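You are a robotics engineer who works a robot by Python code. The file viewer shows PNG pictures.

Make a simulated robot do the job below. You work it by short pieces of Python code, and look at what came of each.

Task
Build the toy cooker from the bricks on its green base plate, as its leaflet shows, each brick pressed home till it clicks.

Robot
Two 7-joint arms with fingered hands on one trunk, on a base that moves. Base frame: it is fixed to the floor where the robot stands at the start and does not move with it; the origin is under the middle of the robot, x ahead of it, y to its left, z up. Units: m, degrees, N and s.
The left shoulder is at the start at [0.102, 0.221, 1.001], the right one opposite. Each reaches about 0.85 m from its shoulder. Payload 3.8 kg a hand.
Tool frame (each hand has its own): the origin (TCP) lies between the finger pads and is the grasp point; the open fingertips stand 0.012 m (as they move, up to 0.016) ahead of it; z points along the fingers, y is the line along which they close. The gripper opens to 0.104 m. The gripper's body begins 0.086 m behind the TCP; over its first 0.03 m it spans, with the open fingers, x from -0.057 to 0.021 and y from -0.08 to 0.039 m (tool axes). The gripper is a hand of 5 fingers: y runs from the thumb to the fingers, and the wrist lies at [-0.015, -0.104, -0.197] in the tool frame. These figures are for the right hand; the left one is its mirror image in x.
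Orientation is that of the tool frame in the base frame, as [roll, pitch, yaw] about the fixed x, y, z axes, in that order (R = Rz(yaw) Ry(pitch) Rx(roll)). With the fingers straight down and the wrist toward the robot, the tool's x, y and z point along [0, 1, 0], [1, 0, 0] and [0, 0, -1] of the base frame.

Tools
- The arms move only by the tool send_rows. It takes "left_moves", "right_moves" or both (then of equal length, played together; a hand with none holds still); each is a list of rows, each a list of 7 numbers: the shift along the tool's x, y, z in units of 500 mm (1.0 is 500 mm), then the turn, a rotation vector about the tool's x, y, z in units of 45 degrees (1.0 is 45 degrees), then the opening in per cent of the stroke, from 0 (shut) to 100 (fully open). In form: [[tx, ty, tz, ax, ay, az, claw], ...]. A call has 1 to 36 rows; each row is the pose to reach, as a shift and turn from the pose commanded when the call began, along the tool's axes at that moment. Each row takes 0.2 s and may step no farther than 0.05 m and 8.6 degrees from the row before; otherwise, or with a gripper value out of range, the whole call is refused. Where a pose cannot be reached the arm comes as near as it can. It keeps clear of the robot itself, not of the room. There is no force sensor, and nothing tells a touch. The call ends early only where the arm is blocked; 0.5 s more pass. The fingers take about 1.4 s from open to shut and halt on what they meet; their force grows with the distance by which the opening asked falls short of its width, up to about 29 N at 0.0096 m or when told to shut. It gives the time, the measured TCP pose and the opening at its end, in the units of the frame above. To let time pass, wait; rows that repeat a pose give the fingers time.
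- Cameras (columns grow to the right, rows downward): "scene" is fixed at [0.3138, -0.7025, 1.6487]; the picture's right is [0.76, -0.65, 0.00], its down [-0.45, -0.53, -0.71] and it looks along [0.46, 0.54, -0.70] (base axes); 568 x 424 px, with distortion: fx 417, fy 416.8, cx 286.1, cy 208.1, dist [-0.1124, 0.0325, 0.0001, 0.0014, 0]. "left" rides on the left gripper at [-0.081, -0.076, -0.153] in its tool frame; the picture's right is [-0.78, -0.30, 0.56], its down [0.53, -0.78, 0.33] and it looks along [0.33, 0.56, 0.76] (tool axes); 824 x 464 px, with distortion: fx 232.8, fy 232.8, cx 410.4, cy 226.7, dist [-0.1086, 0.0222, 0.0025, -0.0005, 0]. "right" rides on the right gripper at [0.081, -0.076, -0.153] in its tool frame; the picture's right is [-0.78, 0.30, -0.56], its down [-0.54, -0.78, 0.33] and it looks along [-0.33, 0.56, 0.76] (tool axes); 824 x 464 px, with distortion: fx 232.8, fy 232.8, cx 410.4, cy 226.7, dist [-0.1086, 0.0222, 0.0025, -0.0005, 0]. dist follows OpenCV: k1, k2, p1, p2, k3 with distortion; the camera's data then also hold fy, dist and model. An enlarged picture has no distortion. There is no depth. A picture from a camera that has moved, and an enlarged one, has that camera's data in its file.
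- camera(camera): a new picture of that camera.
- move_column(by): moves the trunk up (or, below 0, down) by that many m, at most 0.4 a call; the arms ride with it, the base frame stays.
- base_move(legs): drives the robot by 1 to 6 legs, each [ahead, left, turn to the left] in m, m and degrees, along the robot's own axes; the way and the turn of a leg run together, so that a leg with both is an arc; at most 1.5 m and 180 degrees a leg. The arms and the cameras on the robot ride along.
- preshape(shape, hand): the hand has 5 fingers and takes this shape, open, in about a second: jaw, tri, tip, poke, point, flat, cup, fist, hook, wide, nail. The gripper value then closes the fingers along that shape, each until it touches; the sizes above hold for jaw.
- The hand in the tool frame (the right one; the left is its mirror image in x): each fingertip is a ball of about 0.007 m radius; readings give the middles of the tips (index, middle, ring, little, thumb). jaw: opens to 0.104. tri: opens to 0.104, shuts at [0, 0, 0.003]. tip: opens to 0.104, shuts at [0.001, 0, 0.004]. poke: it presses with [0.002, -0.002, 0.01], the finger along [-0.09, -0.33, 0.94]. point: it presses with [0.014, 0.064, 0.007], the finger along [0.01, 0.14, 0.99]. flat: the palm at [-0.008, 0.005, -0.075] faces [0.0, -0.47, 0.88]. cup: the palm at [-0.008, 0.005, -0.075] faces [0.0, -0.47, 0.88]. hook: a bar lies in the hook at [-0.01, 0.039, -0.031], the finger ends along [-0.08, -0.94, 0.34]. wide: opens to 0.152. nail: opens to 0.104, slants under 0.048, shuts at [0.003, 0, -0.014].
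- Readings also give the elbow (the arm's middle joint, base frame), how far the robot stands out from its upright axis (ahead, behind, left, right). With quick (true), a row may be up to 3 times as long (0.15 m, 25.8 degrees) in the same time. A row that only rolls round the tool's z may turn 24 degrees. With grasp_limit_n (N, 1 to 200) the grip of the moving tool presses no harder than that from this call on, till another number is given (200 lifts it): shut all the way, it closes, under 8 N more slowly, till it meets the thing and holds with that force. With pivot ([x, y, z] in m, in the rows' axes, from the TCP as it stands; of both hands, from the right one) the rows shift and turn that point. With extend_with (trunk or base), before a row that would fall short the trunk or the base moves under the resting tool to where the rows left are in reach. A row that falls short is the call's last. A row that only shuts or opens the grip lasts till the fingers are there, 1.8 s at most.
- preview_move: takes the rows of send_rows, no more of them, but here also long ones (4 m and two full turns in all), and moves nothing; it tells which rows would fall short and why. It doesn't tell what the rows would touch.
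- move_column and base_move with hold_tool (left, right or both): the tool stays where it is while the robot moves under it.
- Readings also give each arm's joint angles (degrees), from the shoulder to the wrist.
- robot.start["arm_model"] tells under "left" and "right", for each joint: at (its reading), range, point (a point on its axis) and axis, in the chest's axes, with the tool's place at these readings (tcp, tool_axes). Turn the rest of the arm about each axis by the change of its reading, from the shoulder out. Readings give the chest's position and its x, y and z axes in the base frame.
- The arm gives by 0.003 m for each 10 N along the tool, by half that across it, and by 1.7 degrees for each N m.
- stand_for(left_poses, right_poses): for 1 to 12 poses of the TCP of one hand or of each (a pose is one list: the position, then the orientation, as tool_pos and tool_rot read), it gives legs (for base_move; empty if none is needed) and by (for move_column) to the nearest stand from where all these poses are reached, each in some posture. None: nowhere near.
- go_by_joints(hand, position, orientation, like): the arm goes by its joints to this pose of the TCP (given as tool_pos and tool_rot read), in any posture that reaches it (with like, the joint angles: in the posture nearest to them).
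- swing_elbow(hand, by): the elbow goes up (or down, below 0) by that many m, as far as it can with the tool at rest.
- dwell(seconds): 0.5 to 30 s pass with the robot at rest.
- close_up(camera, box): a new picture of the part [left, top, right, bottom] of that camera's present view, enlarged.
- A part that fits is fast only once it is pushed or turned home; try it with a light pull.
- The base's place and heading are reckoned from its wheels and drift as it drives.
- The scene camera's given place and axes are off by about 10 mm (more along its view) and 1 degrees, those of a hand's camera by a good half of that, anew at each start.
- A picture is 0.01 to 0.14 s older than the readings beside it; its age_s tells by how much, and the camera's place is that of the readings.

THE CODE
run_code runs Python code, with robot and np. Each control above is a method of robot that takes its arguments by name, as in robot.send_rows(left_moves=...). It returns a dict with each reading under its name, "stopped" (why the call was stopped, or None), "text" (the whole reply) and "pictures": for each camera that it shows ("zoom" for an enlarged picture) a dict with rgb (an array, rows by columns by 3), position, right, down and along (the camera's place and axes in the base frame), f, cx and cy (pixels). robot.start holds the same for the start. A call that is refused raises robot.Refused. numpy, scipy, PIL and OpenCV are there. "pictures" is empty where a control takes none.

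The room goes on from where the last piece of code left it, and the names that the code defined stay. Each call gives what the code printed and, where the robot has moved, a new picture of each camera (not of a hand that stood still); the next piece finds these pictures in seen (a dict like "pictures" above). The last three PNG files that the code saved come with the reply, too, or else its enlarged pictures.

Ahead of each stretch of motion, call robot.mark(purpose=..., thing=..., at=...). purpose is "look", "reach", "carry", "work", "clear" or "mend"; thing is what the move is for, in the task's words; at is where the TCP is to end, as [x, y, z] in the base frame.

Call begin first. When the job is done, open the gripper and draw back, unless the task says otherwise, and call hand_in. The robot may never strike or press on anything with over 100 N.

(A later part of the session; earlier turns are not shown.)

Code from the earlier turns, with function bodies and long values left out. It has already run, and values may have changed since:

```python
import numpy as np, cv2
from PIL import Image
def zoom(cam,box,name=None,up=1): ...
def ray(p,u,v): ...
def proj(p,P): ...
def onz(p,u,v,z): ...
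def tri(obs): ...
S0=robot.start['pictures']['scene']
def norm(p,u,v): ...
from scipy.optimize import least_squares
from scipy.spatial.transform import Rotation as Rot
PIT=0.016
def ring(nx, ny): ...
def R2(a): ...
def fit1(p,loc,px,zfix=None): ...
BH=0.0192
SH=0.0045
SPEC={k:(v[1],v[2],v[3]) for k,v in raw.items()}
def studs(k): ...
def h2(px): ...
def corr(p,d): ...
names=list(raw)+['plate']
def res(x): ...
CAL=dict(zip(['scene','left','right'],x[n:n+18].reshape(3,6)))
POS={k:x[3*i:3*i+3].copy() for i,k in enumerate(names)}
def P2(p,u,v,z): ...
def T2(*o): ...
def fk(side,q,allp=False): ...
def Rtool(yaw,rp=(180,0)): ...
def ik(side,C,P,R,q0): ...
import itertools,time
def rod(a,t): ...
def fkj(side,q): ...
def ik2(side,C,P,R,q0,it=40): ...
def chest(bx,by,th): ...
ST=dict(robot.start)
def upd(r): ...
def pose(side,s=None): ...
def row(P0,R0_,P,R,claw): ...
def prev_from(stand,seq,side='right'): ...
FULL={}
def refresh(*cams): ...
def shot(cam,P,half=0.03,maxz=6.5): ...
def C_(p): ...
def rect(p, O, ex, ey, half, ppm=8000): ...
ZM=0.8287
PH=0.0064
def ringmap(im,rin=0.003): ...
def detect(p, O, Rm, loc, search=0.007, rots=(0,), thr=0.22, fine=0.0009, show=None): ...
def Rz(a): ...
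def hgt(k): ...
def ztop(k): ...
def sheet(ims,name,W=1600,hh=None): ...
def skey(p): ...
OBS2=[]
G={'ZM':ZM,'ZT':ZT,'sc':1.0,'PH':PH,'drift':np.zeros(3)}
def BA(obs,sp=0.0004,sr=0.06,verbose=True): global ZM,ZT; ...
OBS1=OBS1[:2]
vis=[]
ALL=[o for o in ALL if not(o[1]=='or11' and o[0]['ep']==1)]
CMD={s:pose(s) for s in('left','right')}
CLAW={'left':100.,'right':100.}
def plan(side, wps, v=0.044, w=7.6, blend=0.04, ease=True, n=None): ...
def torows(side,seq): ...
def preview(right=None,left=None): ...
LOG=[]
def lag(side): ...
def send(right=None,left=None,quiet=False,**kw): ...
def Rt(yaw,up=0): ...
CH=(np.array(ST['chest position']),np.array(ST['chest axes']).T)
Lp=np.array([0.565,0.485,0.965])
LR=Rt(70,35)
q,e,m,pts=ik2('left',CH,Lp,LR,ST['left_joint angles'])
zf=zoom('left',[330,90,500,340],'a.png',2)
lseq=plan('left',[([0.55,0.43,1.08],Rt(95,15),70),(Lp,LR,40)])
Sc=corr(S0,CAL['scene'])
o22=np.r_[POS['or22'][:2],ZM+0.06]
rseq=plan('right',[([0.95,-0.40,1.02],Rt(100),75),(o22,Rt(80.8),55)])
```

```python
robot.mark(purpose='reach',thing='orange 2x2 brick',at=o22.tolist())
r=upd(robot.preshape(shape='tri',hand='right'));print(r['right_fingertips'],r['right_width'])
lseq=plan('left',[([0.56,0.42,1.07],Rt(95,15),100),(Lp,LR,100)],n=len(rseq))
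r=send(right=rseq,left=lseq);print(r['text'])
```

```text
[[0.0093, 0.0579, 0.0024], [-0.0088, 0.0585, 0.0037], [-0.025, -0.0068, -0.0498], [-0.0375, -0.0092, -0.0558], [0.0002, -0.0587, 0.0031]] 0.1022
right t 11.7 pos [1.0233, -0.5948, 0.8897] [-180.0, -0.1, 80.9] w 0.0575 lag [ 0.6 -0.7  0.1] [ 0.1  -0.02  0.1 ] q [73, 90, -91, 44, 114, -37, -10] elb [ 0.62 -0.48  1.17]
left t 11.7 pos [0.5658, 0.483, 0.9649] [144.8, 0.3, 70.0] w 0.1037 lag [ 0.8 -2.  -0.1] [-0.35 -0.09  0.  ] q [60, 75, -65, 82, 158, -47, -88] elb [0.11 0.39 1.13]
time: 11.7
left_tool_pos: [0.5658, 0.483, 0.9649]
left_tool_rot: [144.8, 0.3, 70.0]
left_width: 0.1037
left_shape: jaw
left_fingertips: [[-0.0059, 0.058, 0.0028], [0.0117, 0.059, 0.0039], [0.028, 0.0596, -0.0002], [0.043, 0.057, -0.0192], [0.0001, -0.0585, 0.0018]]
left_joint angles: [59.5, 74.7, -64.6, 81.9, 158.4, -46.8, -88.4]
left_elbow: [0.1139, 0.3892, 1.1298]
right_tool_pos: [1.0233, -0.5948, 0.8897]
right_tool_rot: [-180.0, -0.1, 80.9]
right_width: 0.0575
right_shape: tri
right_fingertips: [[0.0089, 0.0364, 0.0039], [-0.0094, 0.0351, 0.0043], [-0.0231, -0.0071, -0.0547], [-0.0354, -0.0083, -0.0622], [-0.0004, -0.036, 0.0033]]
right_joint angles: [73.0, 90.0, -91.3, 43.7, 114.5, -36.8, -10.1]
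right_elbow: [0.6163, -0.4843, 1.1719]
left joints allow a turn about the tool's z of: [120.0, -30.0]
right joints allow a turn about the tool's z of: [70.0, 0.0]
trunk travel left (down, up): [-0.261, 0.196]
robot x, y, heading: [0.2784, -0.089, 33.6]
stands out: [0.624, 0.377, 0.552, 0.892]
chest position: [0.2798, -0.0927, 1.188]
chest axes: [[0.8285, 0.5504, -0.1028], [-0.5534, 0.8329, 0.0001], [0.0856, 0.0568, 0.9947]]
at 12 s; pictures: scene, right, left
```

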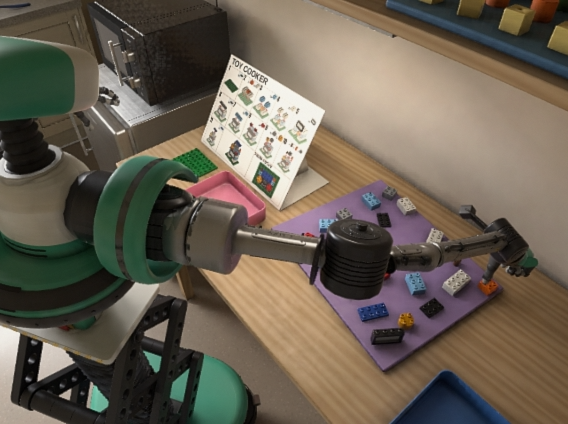

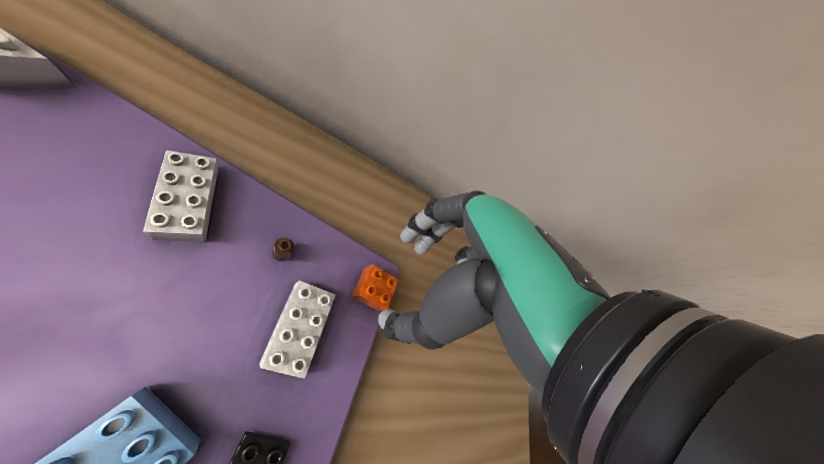

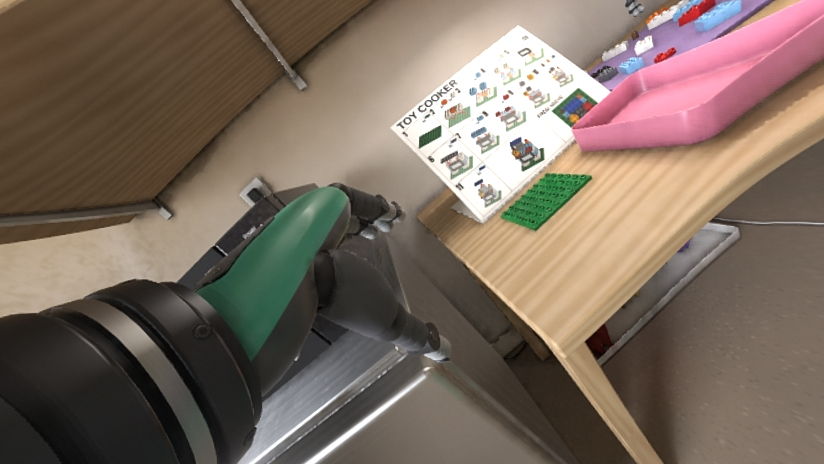

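```python
def look(cam,ks,search=0.007,show=None,add=True,thr=0.4):
    for k in ks:
        O=np.r_[POS[k][:2],ztop(k)];uv=proj(C_(FULL[cam]),O)[0];h,w=FULL[cam]['rgb'].shape[:2]
        if not(15<uv[0]<w-15 and 10<uv[1]<h-10): continue
        p=shot(cam,O,np.abs(studs(k)).max()+0.018)
        l,px,sc=detect(p,O,Rz(POS[k][2]),studs(k),search=search,rots=(-1,0,1),thr=thr,show=show)
        if len(l):
            X=np.array([onz(C_(p),u,v,O[2])[:2] for u,v in px]);d=(X-(l@R2(POS[k][2]).T+O[:2])).mean(0)
            print(k,len(l),np.round(d*1e3,1),end='; ')
            if add and len(l)>=0.7*len(studs(k)): ALL.append((p,k,l,px))
    print()
vis=[]
look('right',['or22','w24A','w24B','brown','blueD','blackB'],show=vis);look('left',['plate'],show=vis)
sheet(vis,'a.png',hh=300)
BA(ALL)
print({k:np.round(POS[k],4) for k in('or22','plate','w24B')})
z=zoom('right',[340,190,500,350],'b.png',2)
```

```text
plate 2 [-0.6  0.4]; 
scene [-2.3  6.7 -6. ] [-0.76 -0.41 -0.71] sd [4.9 3.3 4.8] [0.03 0.21 0.21]
left [2.8 1.3 1.5] [ 0.36 -0.33  0.29] sd [3.1 3.  2.9] [0.17 0.11 0.23]
right [ 2.  -2.7 -1.9] [ 0.22  0.75 -0.34] sd [2.9 3.1 2.9] [0.17 0.11 0.22]
G [ 8.296e-01  8.174e-01  9.997e-01  6.400e-03 -4.600e-03  3.000e-04
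 -4.299e-01] [0.0036 0.0036 0.0046 0.0001 0.0024 0.0025 0.0632]
  scene [ 0.314 -0.702  1.649] 167 0.29 [0. 0. 0.] [0. 0. 0.]
  right [ 0.372 -0.312  1.268] 102 0.38 [ 0.4 -0.2 -0.4] [-0.03  0.06 -0.02]
  left [0.451 0.032 1.301] 121 0.26 [-0.1  0.  -0. ] [-0.01 -0.03  0.  ]
  left [0.636 0.183 1.301] 48 0.13 [ 0.1 -0.   0.1] [0.01 0.03 0.  ]
  right [ 0.763 -0.147  1.269] 110 0.26 [-0.3  0.1  0.3] [ 0.03 -0.05  0.01]
{'or22': array([  1.0227,  -0.5941, 260.8286]), 'plate': array([ 0.733 ,  0.256 , -0.4108]), 'w24B': array([  0.9729,  -0.5386, 176.7993])}
at 12 s; pictures: a.png, b.png
```

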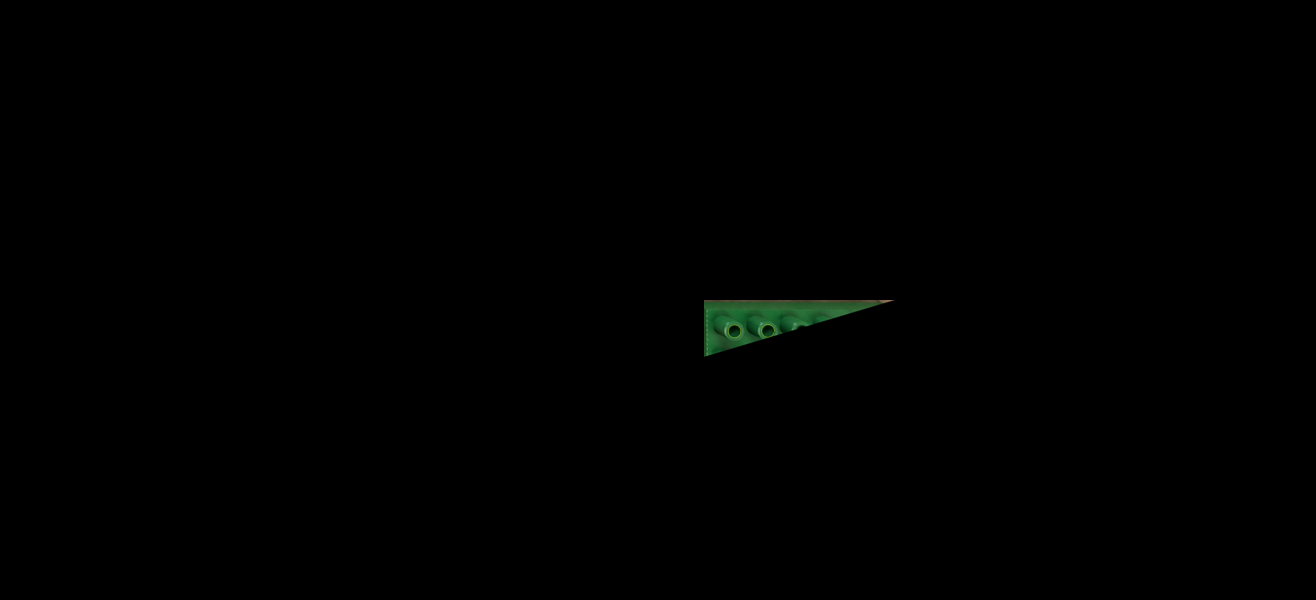

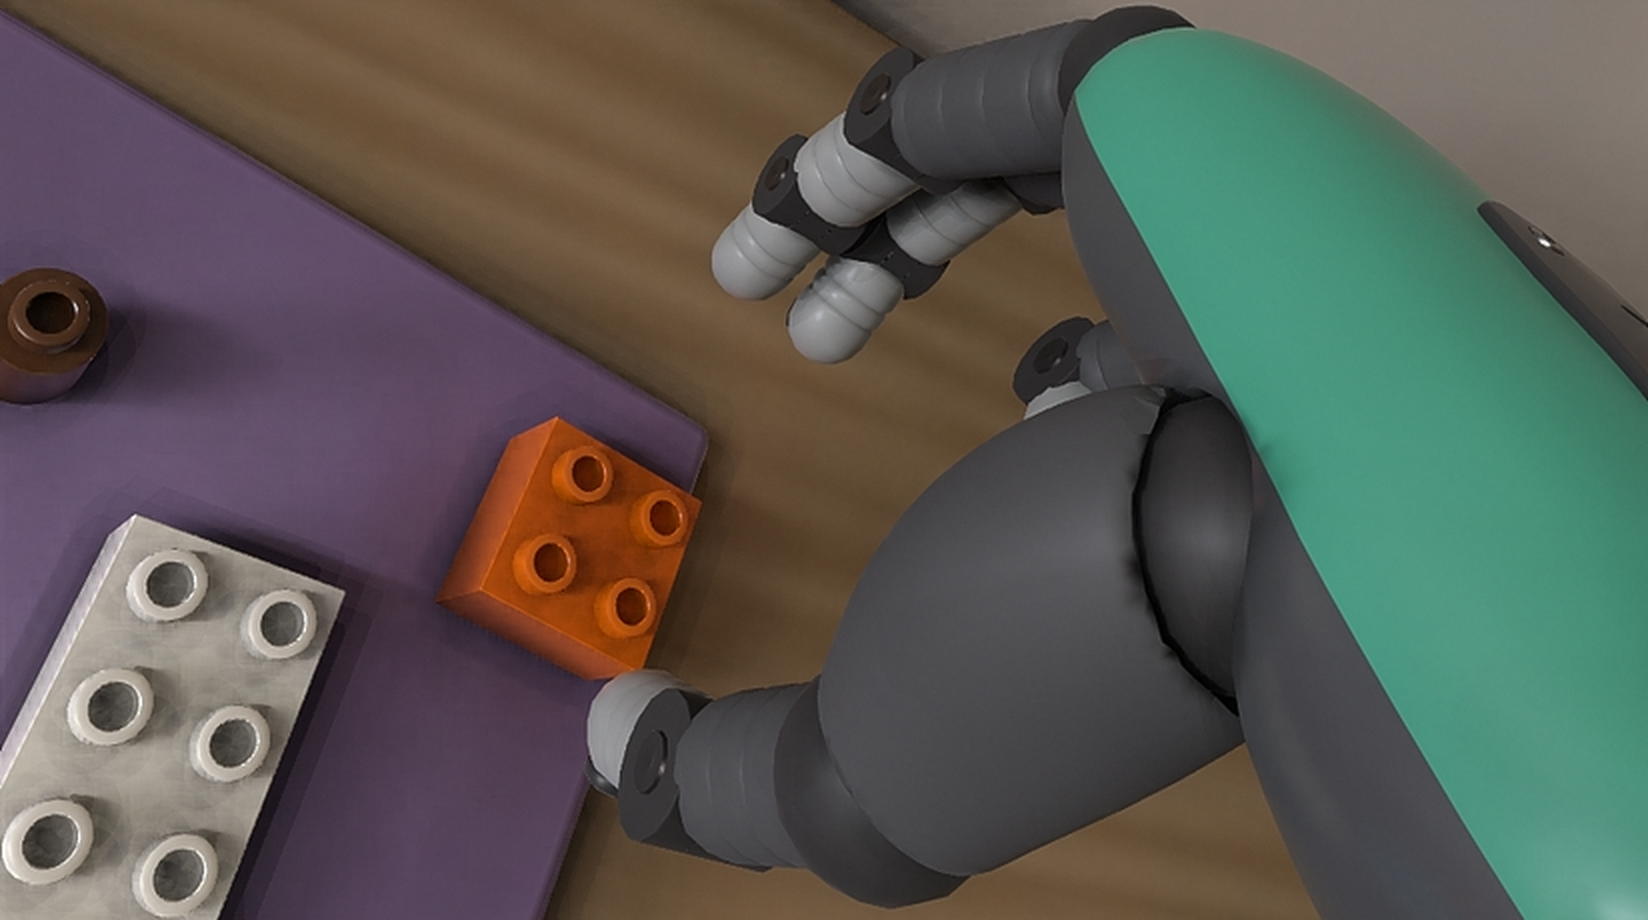

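```python
vis=[];refresh('left','right')
look('right',['or22','w24A','w24B','brown','blueD','blackB'],show=vis);look('left',['plate'],show=vis)
sheet(vis,'a.png',hh=300)
BA(ALL)
print({k:np.round(POS[k],4) for k in('or22','plate','w24B')})
z=zoom('right',[340,190,500,350]);z['cam']='right'
def overlay(z,pts,rad=None,up=2):
    im=cv2.resize(z['rgb'],None,fx=up,fy=up,interpolation=cv2.INTER_CUBIC);q=C_(z)
    for P in pts:
        uv=(proj(q,P)[0]+.5)*up-.5;d=(np.array(P)-q['position'])@q['along']
        cv2.circle(im,tuple(np.round(uv*16).astype(int)),int(16*up*(rad*q['f']/d if rad else 1.5)),(255,255,0),1,cv2.LINE_AA,4)
    return im
P,R=pose('right');Image.fromarray(overlay(z,[P+R@np.array(t) for t in ST['right_fingertips']],0.007)).save('b.png')
```

```text
or22 4 [-3.2 -1.8]; w24A 8 [-2.8 -1. ]; w24B 8 [-3.3 -1.4]; brown 1 [-2.9 -1.3]; 
plate 48 [-0.  -0.2]; 
scene [-7.8  7.9 -3.4] [-0.76 -0.22 -0.52] sd [1.  2.1 2.2] [0.02 0.05 0.05]
left [3.1 1.8 3.6] [ 0.47 -0.26  0.5 ] sd [2.2 0.9 1.4] [0.06 0.06 0.07]
right [-0.9 -2.4 -1.5] [ 0.09  0.81 -0.17] sd [1.1 1.6 1.8] [0.06 0.05 0.06]
G [ 0.8286  0.8165  0.9978  0.0064 -0.0055  0.0019 -0.4572] [0.002  0.002  0.0013 0.0001 0.0009 0.0008 0.0564]
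  scene [ 0.314 -0.702  1.649] 167 0.29 [0. 0. 0.] [0. 0. 0.]
  right [ 0.372 -0.312  1.268] 102 0.38 [ 0.5 -0.2 -0.4] [-0.03  0.09 -0.  ]
  left [0.451 0.032 1.301] 121 0.26 [-0.1  0.1 -0.1] [ 0.02 -0.03 -0.03]
  left [0.636 0.183 1.301] 48 0.13 [ 0.1 -0.1  0. ] [0.03 0.03 0.01]
  right [ 0.763 -0.147  1.269] 110 0.27 [-0.3  0.1  0.1] [ 0.01 -0.02  0.05]
  right [ 0.962 -0.504  1.044] 21 0.19 [-0.2  0.1  0.2] [ 0.02 -0.04 -0.05]
  left [0.395 0.46  1.046] 48 0.16 [-0.  -0.   0.1] [-0.04 -0.01  0.03]
{'or22': array([  1.0182,  -0.5933, 260.6037]), 'plate': array([ 0.7331,  0.2564, -0.6813]), 'w24B': array([  0.9688,  -0.5376, 176.524 ])}
at 12 s; pictures: a.png, b.png
```

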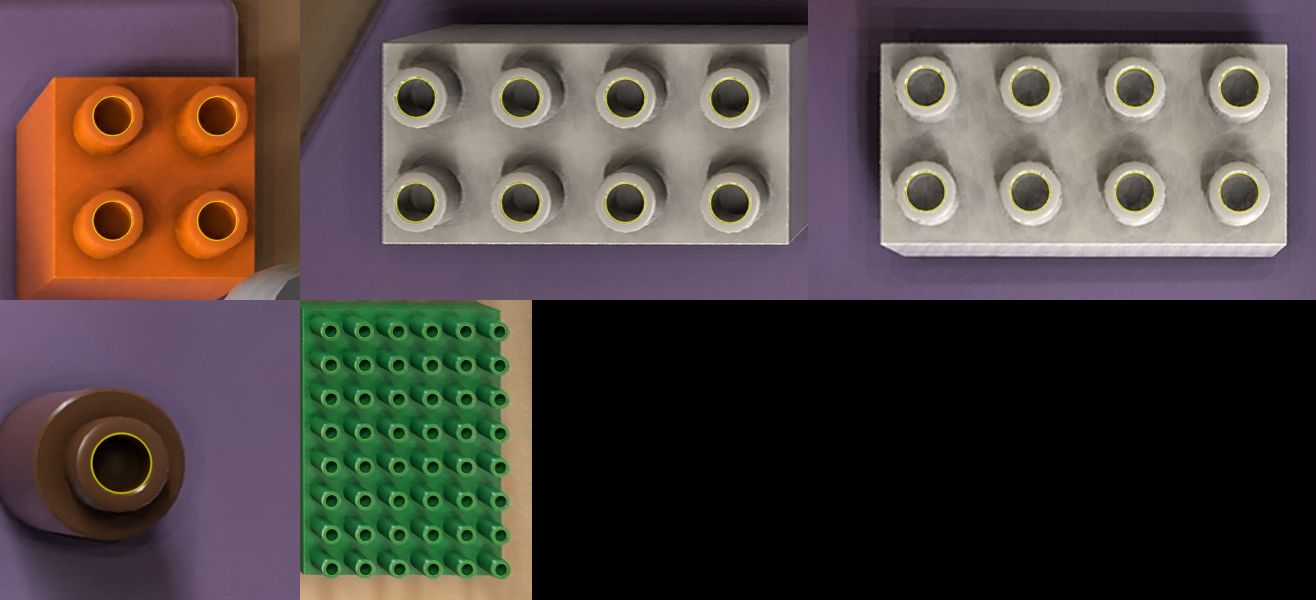

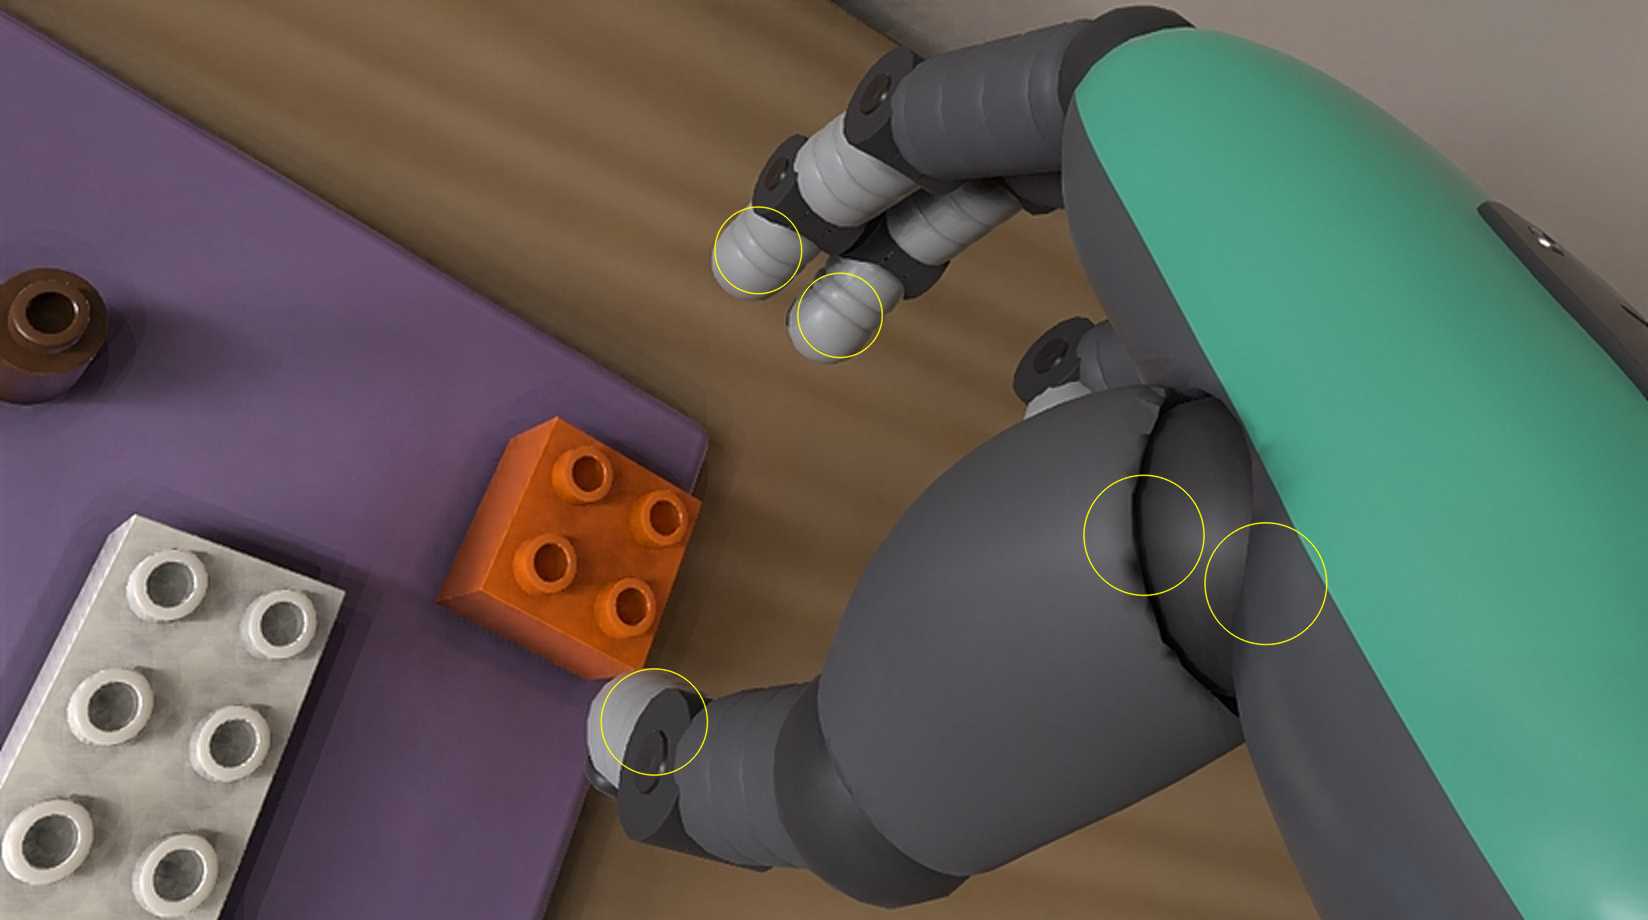

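```python
def unlag(side,P,R):
    dp,dr=lag(side);return np.array(P)-dp,Rot.from_rotvec(-np.radians(dr)).as_matrix()@R
g=np.r_[POS['or22'][:2],ZM+0.017];P,R=unlag('right',g,Rt(POS['or22'][2]-180))
robot.mark(purpose='reach',thing='orange 2x2 brick',at=g.tolist())
seq=plan('right',[(P+[0,0,0.025],R,48),(P,R,45)],v=0.02)
r=send(right=seq+[(P,R,18)]);print(r['right_fingertips'])
refresh('right');vis=[];look('right',['or22','w24A','w24B','brown'],show=vis,add=False)
z=zoom('right',[340,190,500,350],'b.png',2);sheet(vis,'a.png',hh=300)
```

```text
right t 14.2 pos [1.0175, -0.5914, 0.8469] [-179.8, 0.4, 80.6] w 0.021 lag [-0.1  1.2  1.4] [-0.26  0.25  0.1 ] q [67, 87, -95, 42, 123, -31, -13] elb [ 0.63 -0.48  1.16]
[[0.009, 0.0185, 0.004], [-0.0098, 0.0179, 0.0023], [-0.0244, -0.0071, -0.061], [-0.0354, -0.007, -0.0664], [0.0003, -0.016, 0.0018]]
or22 4 [-0.8 -1.2]; w24A 8 [-1.8 -1.7]; w24B 8 [-1.4 -1. ]; brown 1 [-1.7 -1.3];
at 14 s; pictures: scene, right, b.png, a.png
```

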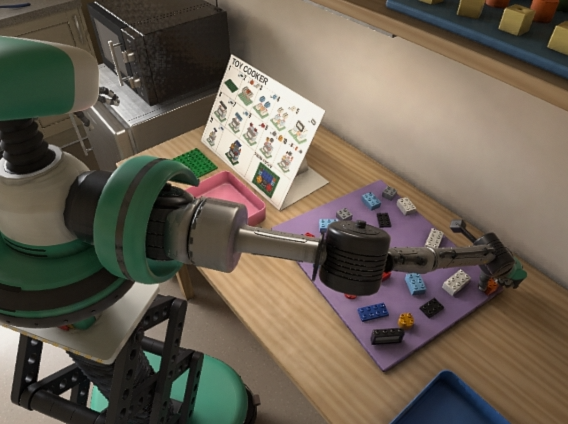

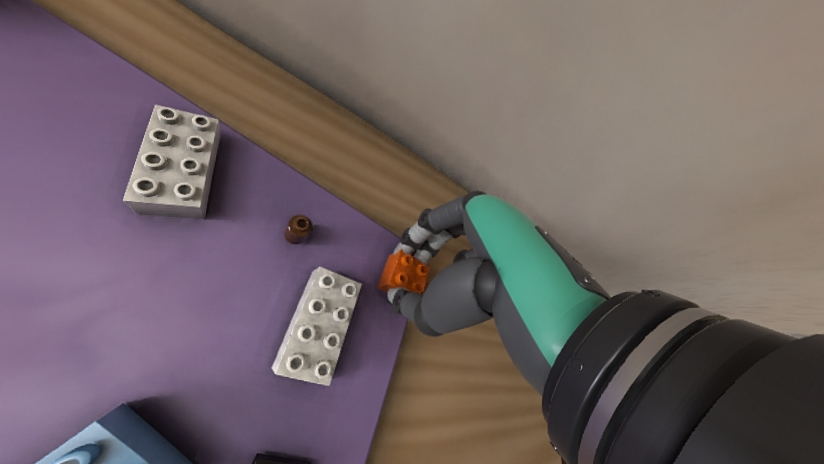

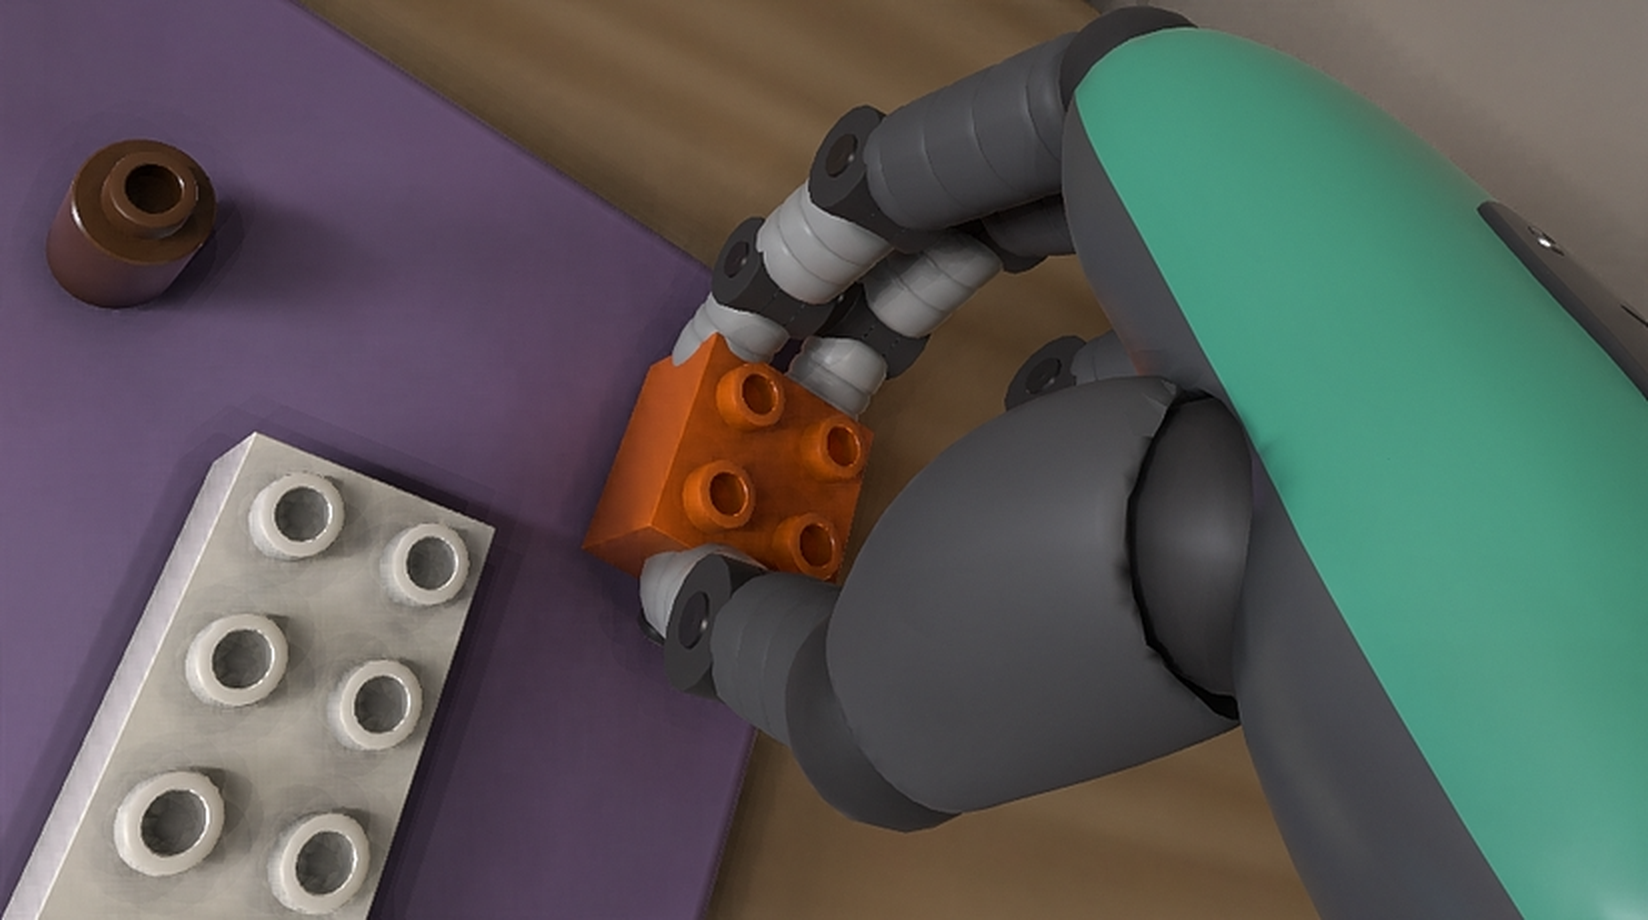

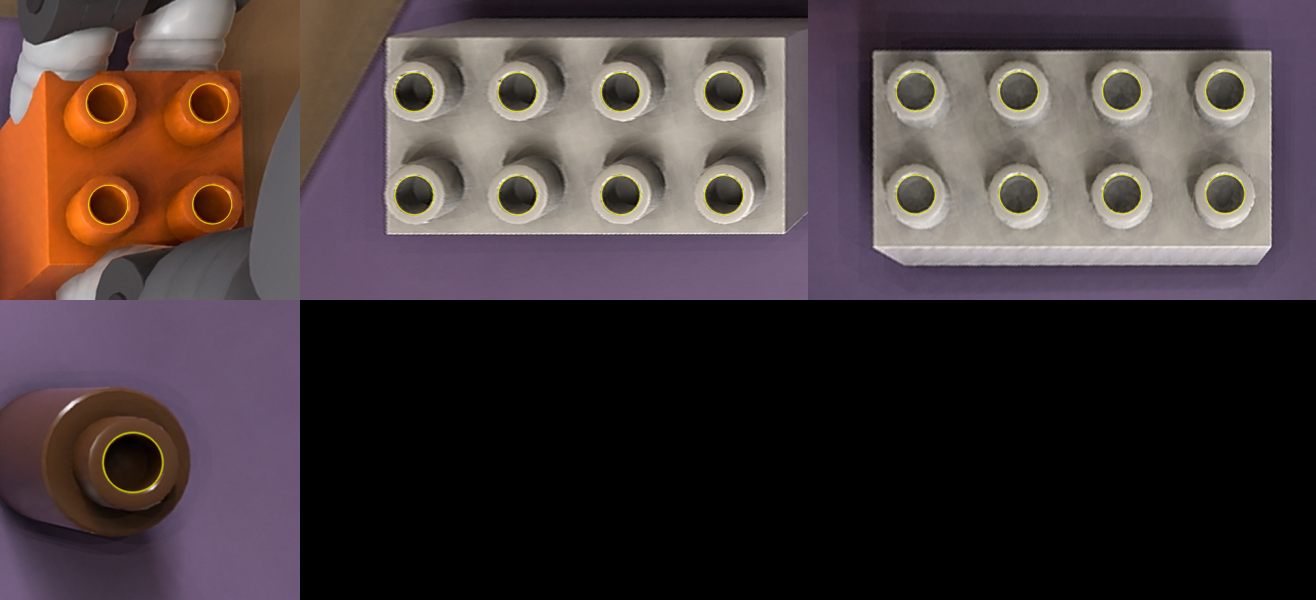

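```python
r=robot.camera(camera='right');print(r['text']);print(r.keys())
z=zoom('right',[365,230,445,315],'a.png',2);z['cam']='right'
refresh('scene','left')
s=shot('scene',g,0.04);l_=shot('left',g,0.04)
sheet([s['rgb'],l_['rgb']],'b.png',hh=600,W=2000)
```

```text
taken
dict_keys(['stopped', 'text', 'taken', 'pictures'])
at 14 s; pictures: a.png, b.png
```

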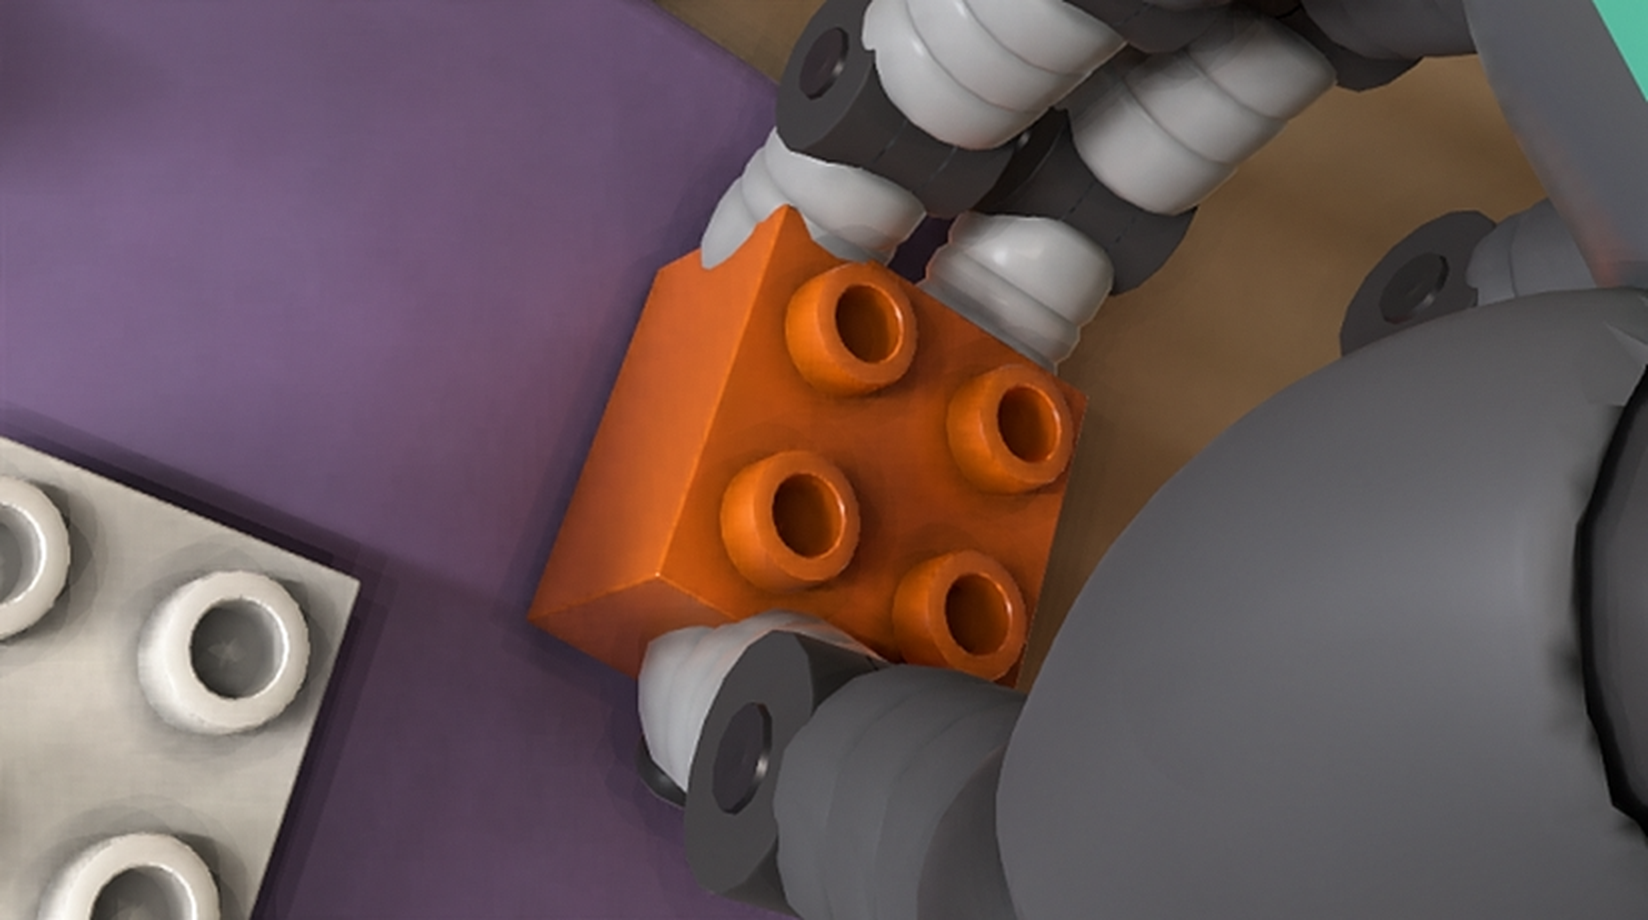

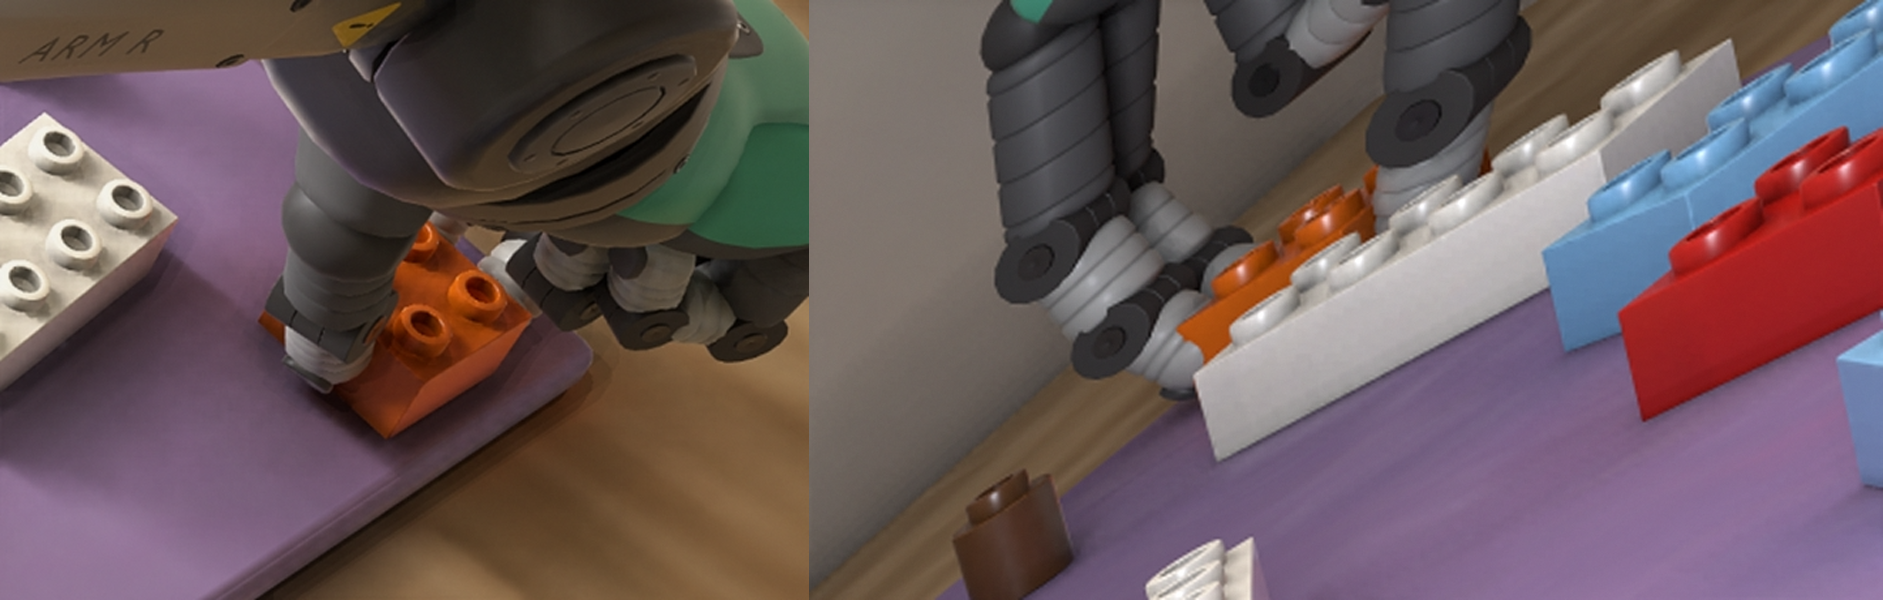

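```python
def dims(k):
    if k=='plate': return 6*PIT-.0003,8*PIT-.0003,PH
    nx,ny,h=SPEC[k];return nx*PIT-.0003,ny*PIT-.0003,hgt(k)
ROUND={'redA','redB','yellow','or11','brown'}
def edges(k,T,Rm,cam):
    # visible edge samples in brick frame (origin: bottom centre): points and tangents
    a,b,h=dims(k);c=Rm.T@(np.array(cam)-T);E=[]
    if k in ROUND:
        r=a/2;th=np.linspace(0,2*np.pi,48,endpoint=False)
        for t in th:
            n=np.array([np.cos(t),np.sin(t),0]);tg=np.array([-n[1],n[0],0])
            E.append((n*r+[0,0,h],tg))
            if n@(c-n*r)/np.linalg.norm(c[:2])>0.15: E.append((n*r,tg))
        d=np.linalg.norm(c[:2]);t0=np.arctan2(c[1],c[0]);dt=np.arccos(min(1,r/d))
        for t in(t0+dt,t0-dt):
            for z in np.arange(0.001,h,0.0015): E.append((np.array([r*np.cos(t),r*np.sin(t),z]),np.array([0,0,1.])))
    else:
        vis={(0,1):c[0]>a/2,(0,-1):c[0]<-a/2,(1,1):c[1]>b/2,(1,-1):c[1]<-b/2}
        for s in(1,-1):
            for y in np.arange(-b/2+.001,b/2,.0015):
                E.append((np.array([s*a/2,y,h]),np.array([0,1.,0])))
                if vis[(0,s)]: E.append((np.array([s*a/2,y,0]),np.array([0,1.,0])))
            for x in np.arange(-a/2+.001,a/2,.0015):
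                E.append((np.array([x,s*b/2,h]),np.array([1.,0,0])))
                if vis[(1,s)]: E.append((np.array([x,s*b/2,0]),np.array([1.,0,0])))
            for t in(1,-1):
                if vis[(0,s)] or vis[(1,t)]:
                    for z in np.arange(0.001,h,0.0015): E.append((np.array([s*a/2,t*b/2,z]),np.array([0,0,1.])))
    return np.array([e[0] for e in E]),np.array([e[1] for e in E])
def edge_meas(p,k,T,Rm,rng):
    q=C_(p);L,Tg=edges(k,T,Rm,q['position']);X=L@Rm.T+T
    uv=proj(q,X);t=proj(q,X+1e-4*Tg@Rm.T)-uv;t/=np.linalg.norm(t,axis=1)[:,None];n=np.c_[-t[:,1],t[:,0]]
    if 'lg' not in p: p['lg']=cv2.GaussianBlur(np.log(p['rgb'].astype(np.float32)+12),(0,0),0.8)
    s=np.arange(-rng,rng+.01,0.25);prof=0
    for o in(-3,-1.5,0,1.5,3):
        pp=uv[:,None]+s[None,:,None]*n[:,None]+o*t[:,None]
        prof=prof+cv2.remap(p['lg'],pp[...,0].astype(np.float32),pp[...,1].astype(np.float32),cv2.INTER_CUBIC)/5
    gr=np.linalg.norm(prof[:,4:]-prof[:,:-4],axis=2);ss=s[2:-2];j=gr.argmax(1);m=gr.max(1)
    h,w=p['rgb'].shape[:2]
    ok=(j>0)&(j<len(ss)-1)&(m>0.05)&(m>1.8*np.median(gr,axis=1))&(uv[:,0]>6)&(uv[:,0]<w-6)&(uv[:,1]>6)&(uv[:,1]<h-6)
    return L[ok],(uv+ss[j][:,None]*n)[ok],n[ok]
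def fit6(ps,k,T,Rm,search=0.005,use_edges=True,prior=(0.02,10),thr=0.45,rots=(-3,-1.5,0,1.5,3),iters=3,dof=None):
    T=np.array(T,float);T0,R0_=T.copy(),Rm.copy();zs=hgt(k)+SH;loc=studs(k)*G['sc'];info=None
    for it in range(iters):
        so=[];eo=[]
        for p in ps:
            l,px,sc=detect(p,T+Rm[:,2]*zs,Rm,loc,search=search if it==0 else 0.0008,rots=rots if it==0 else(0,),thr=thr,fine=0.0013 if it==0 else 0.0008)
            if len(l): so.append((C_(p),np.c_[l,np.full(len(l),zs)],px))
            if use_edges and it>0: eo.append((C_(p),)+edge_meas(p,k,T,Rm,5 if it==1 else 3))
        def f(x):
            Rx=Rot.from_rotvec(x[3:]).as_matrix()@R0_;Tx=T0+x[:3];r=[]
            for q,L,px in so: r.append((proj(q,L@Rx.T+Tx)-px).ravel()/0.25)
            for q,L,px,n in eo:
                if len(L): r.append(((proj(q,L@Rx.T+Tx)-px)*n).sum(1)/0.7)
            r.append(x/(np.r_[[prior[0]]*3,np.radians([prior[1]]*3)] if dof is None else dof))
            return np.concatenate(r)
        s=least_squares(f,np.r_[T-T0,Rot.from_matrix(Rm@R0_.T).as_rotvec()],x_scale=np.r_[[1e-3]*3,[.02]*3],loss='cauchy' if it else 'soft_l1',f_scale=1.0)
        T=T0+s.x[:3];Rm=Rot.from_rotvec(s.x[3:]).as_matrix()@R0_
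    sd=np.sqrt(np.abs(np.diag(np.linalg.pinv(s.jac.T@s.jac))));ns=sum(len(o[1]) for o in so)
    info=dict(ns=[len(o[1]) for o in so],rs=round(float(np.sqrt(np.mean(s.fun[:2*ns]**2))*.25),2) if ns else None,ne=int((np.abs(s.fun[2*ns:-6])<1.5).sum()),sd=np.round(np.r_[sd[:3]*1e3,np.degrees(sd[3:])],2).tolist())
    return T,Rm,info
def draw(p,items,up=2,col=((255,255,0),(0,255,255),(255,0,255))):
    im=cv2.resize(p['rgb'],None,fx=up,fy=up,interpolation=cv2.INTER_CUBIC) if up!=1 else p['rgb'].copy();q=C_(p)
    for (k,T,Rm),c in zip(items,itertools.cycle(col)):
        L,_=edges(k,T,Rm,q['position']);th=np.linspace(0,2*np.pi,10,endpoint=False)
        L=np.vstack([L]+[np.c_[s[0]*G['sc']+.003*np.cos(th),s[1]*G['sc']+.003*np.sin(th),np.full(10,hgt(k)+SH)] for s in studs(k)])
        for uv in (proj(q,L@Rm.T+T)+.5)*up-.5: cv2.circle(im,tuple(np.round(uv*16).astype(int)),18,c,-1,cv2.LINE_AA,4)
    return im
def eul(Rm): return np.round(Rot.from_matrix(Rm).as_euler('xyz',degrees=True),2)
refresh('right');z=shot('right',g,0.025)
T0=np.r_[POS['or22'][:2],ZM];R0b=Rz(POS['or22'][2]-270)
for ue in(False,True):
    T,Rm,info=fit6([z],'or22',T0,R0b,use_edges=ue);print(np.round(T,4),eul(Rm),info)
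Image.fromarray(draw(z,[('or22',T,Rm)])).save('a.png')
P,R=pose('right');print('in tool',np.round(R.T@(T-P)*1e3,1))
zz=shot('right',np.r_[POS['w24B'][:2],ZM+BH],0.04)
for ue in(False,True):
    T,Rm,info=fit6([zz],'w24B',np.r_[POS['w24B'][:2],ZM],Rz(POS['w24B'][2]),use_edges=ue);print(np.round(T,4),eul(Rm),info)
Image.fromarray(draw(zz,[('w24B',T,Rm)])).save('b.png')
```

```text
[ 1.0167 -0.5948  0.8281] [-0.05  2.35 -9.24] {'ns': [4], 'rs': 0.04, 'ne': 0, 'sd': [0.2, 0.29, 0.33, 0.27, 0.27, 0.13]}
[ 1.0174 -0.5958  0.8269] [-0.63  1.61 -9.31] {'ns': [4], 'rs': 0.45, 'ne': 18, 'sd': [0.22, 0.26, 0.4, 0.17, 0.22, 0.14]}
in tool [-4.3  0.7 20. ]
[ 0.9674 -0.5388  0.8277] [-2.7000e-01 -1.0000e-01  1.7657e+02] {'ns': [8], 'rs': 0.02, 'ne': 0, 'sd': [0.17, 0.25, 0.18, 0.55, 0.43, 0.11]}
[ 0.9676 -0.5393  0.8268] [ -0.87   0.43 176.66] {'ns': [8], 'rs': 1.35, 'ne': 193, 'sd': [0.06, 0.04, 0.15, 0.14, 0.23, 0.07]}
at 14 s; pictures: a.png, b.png
```

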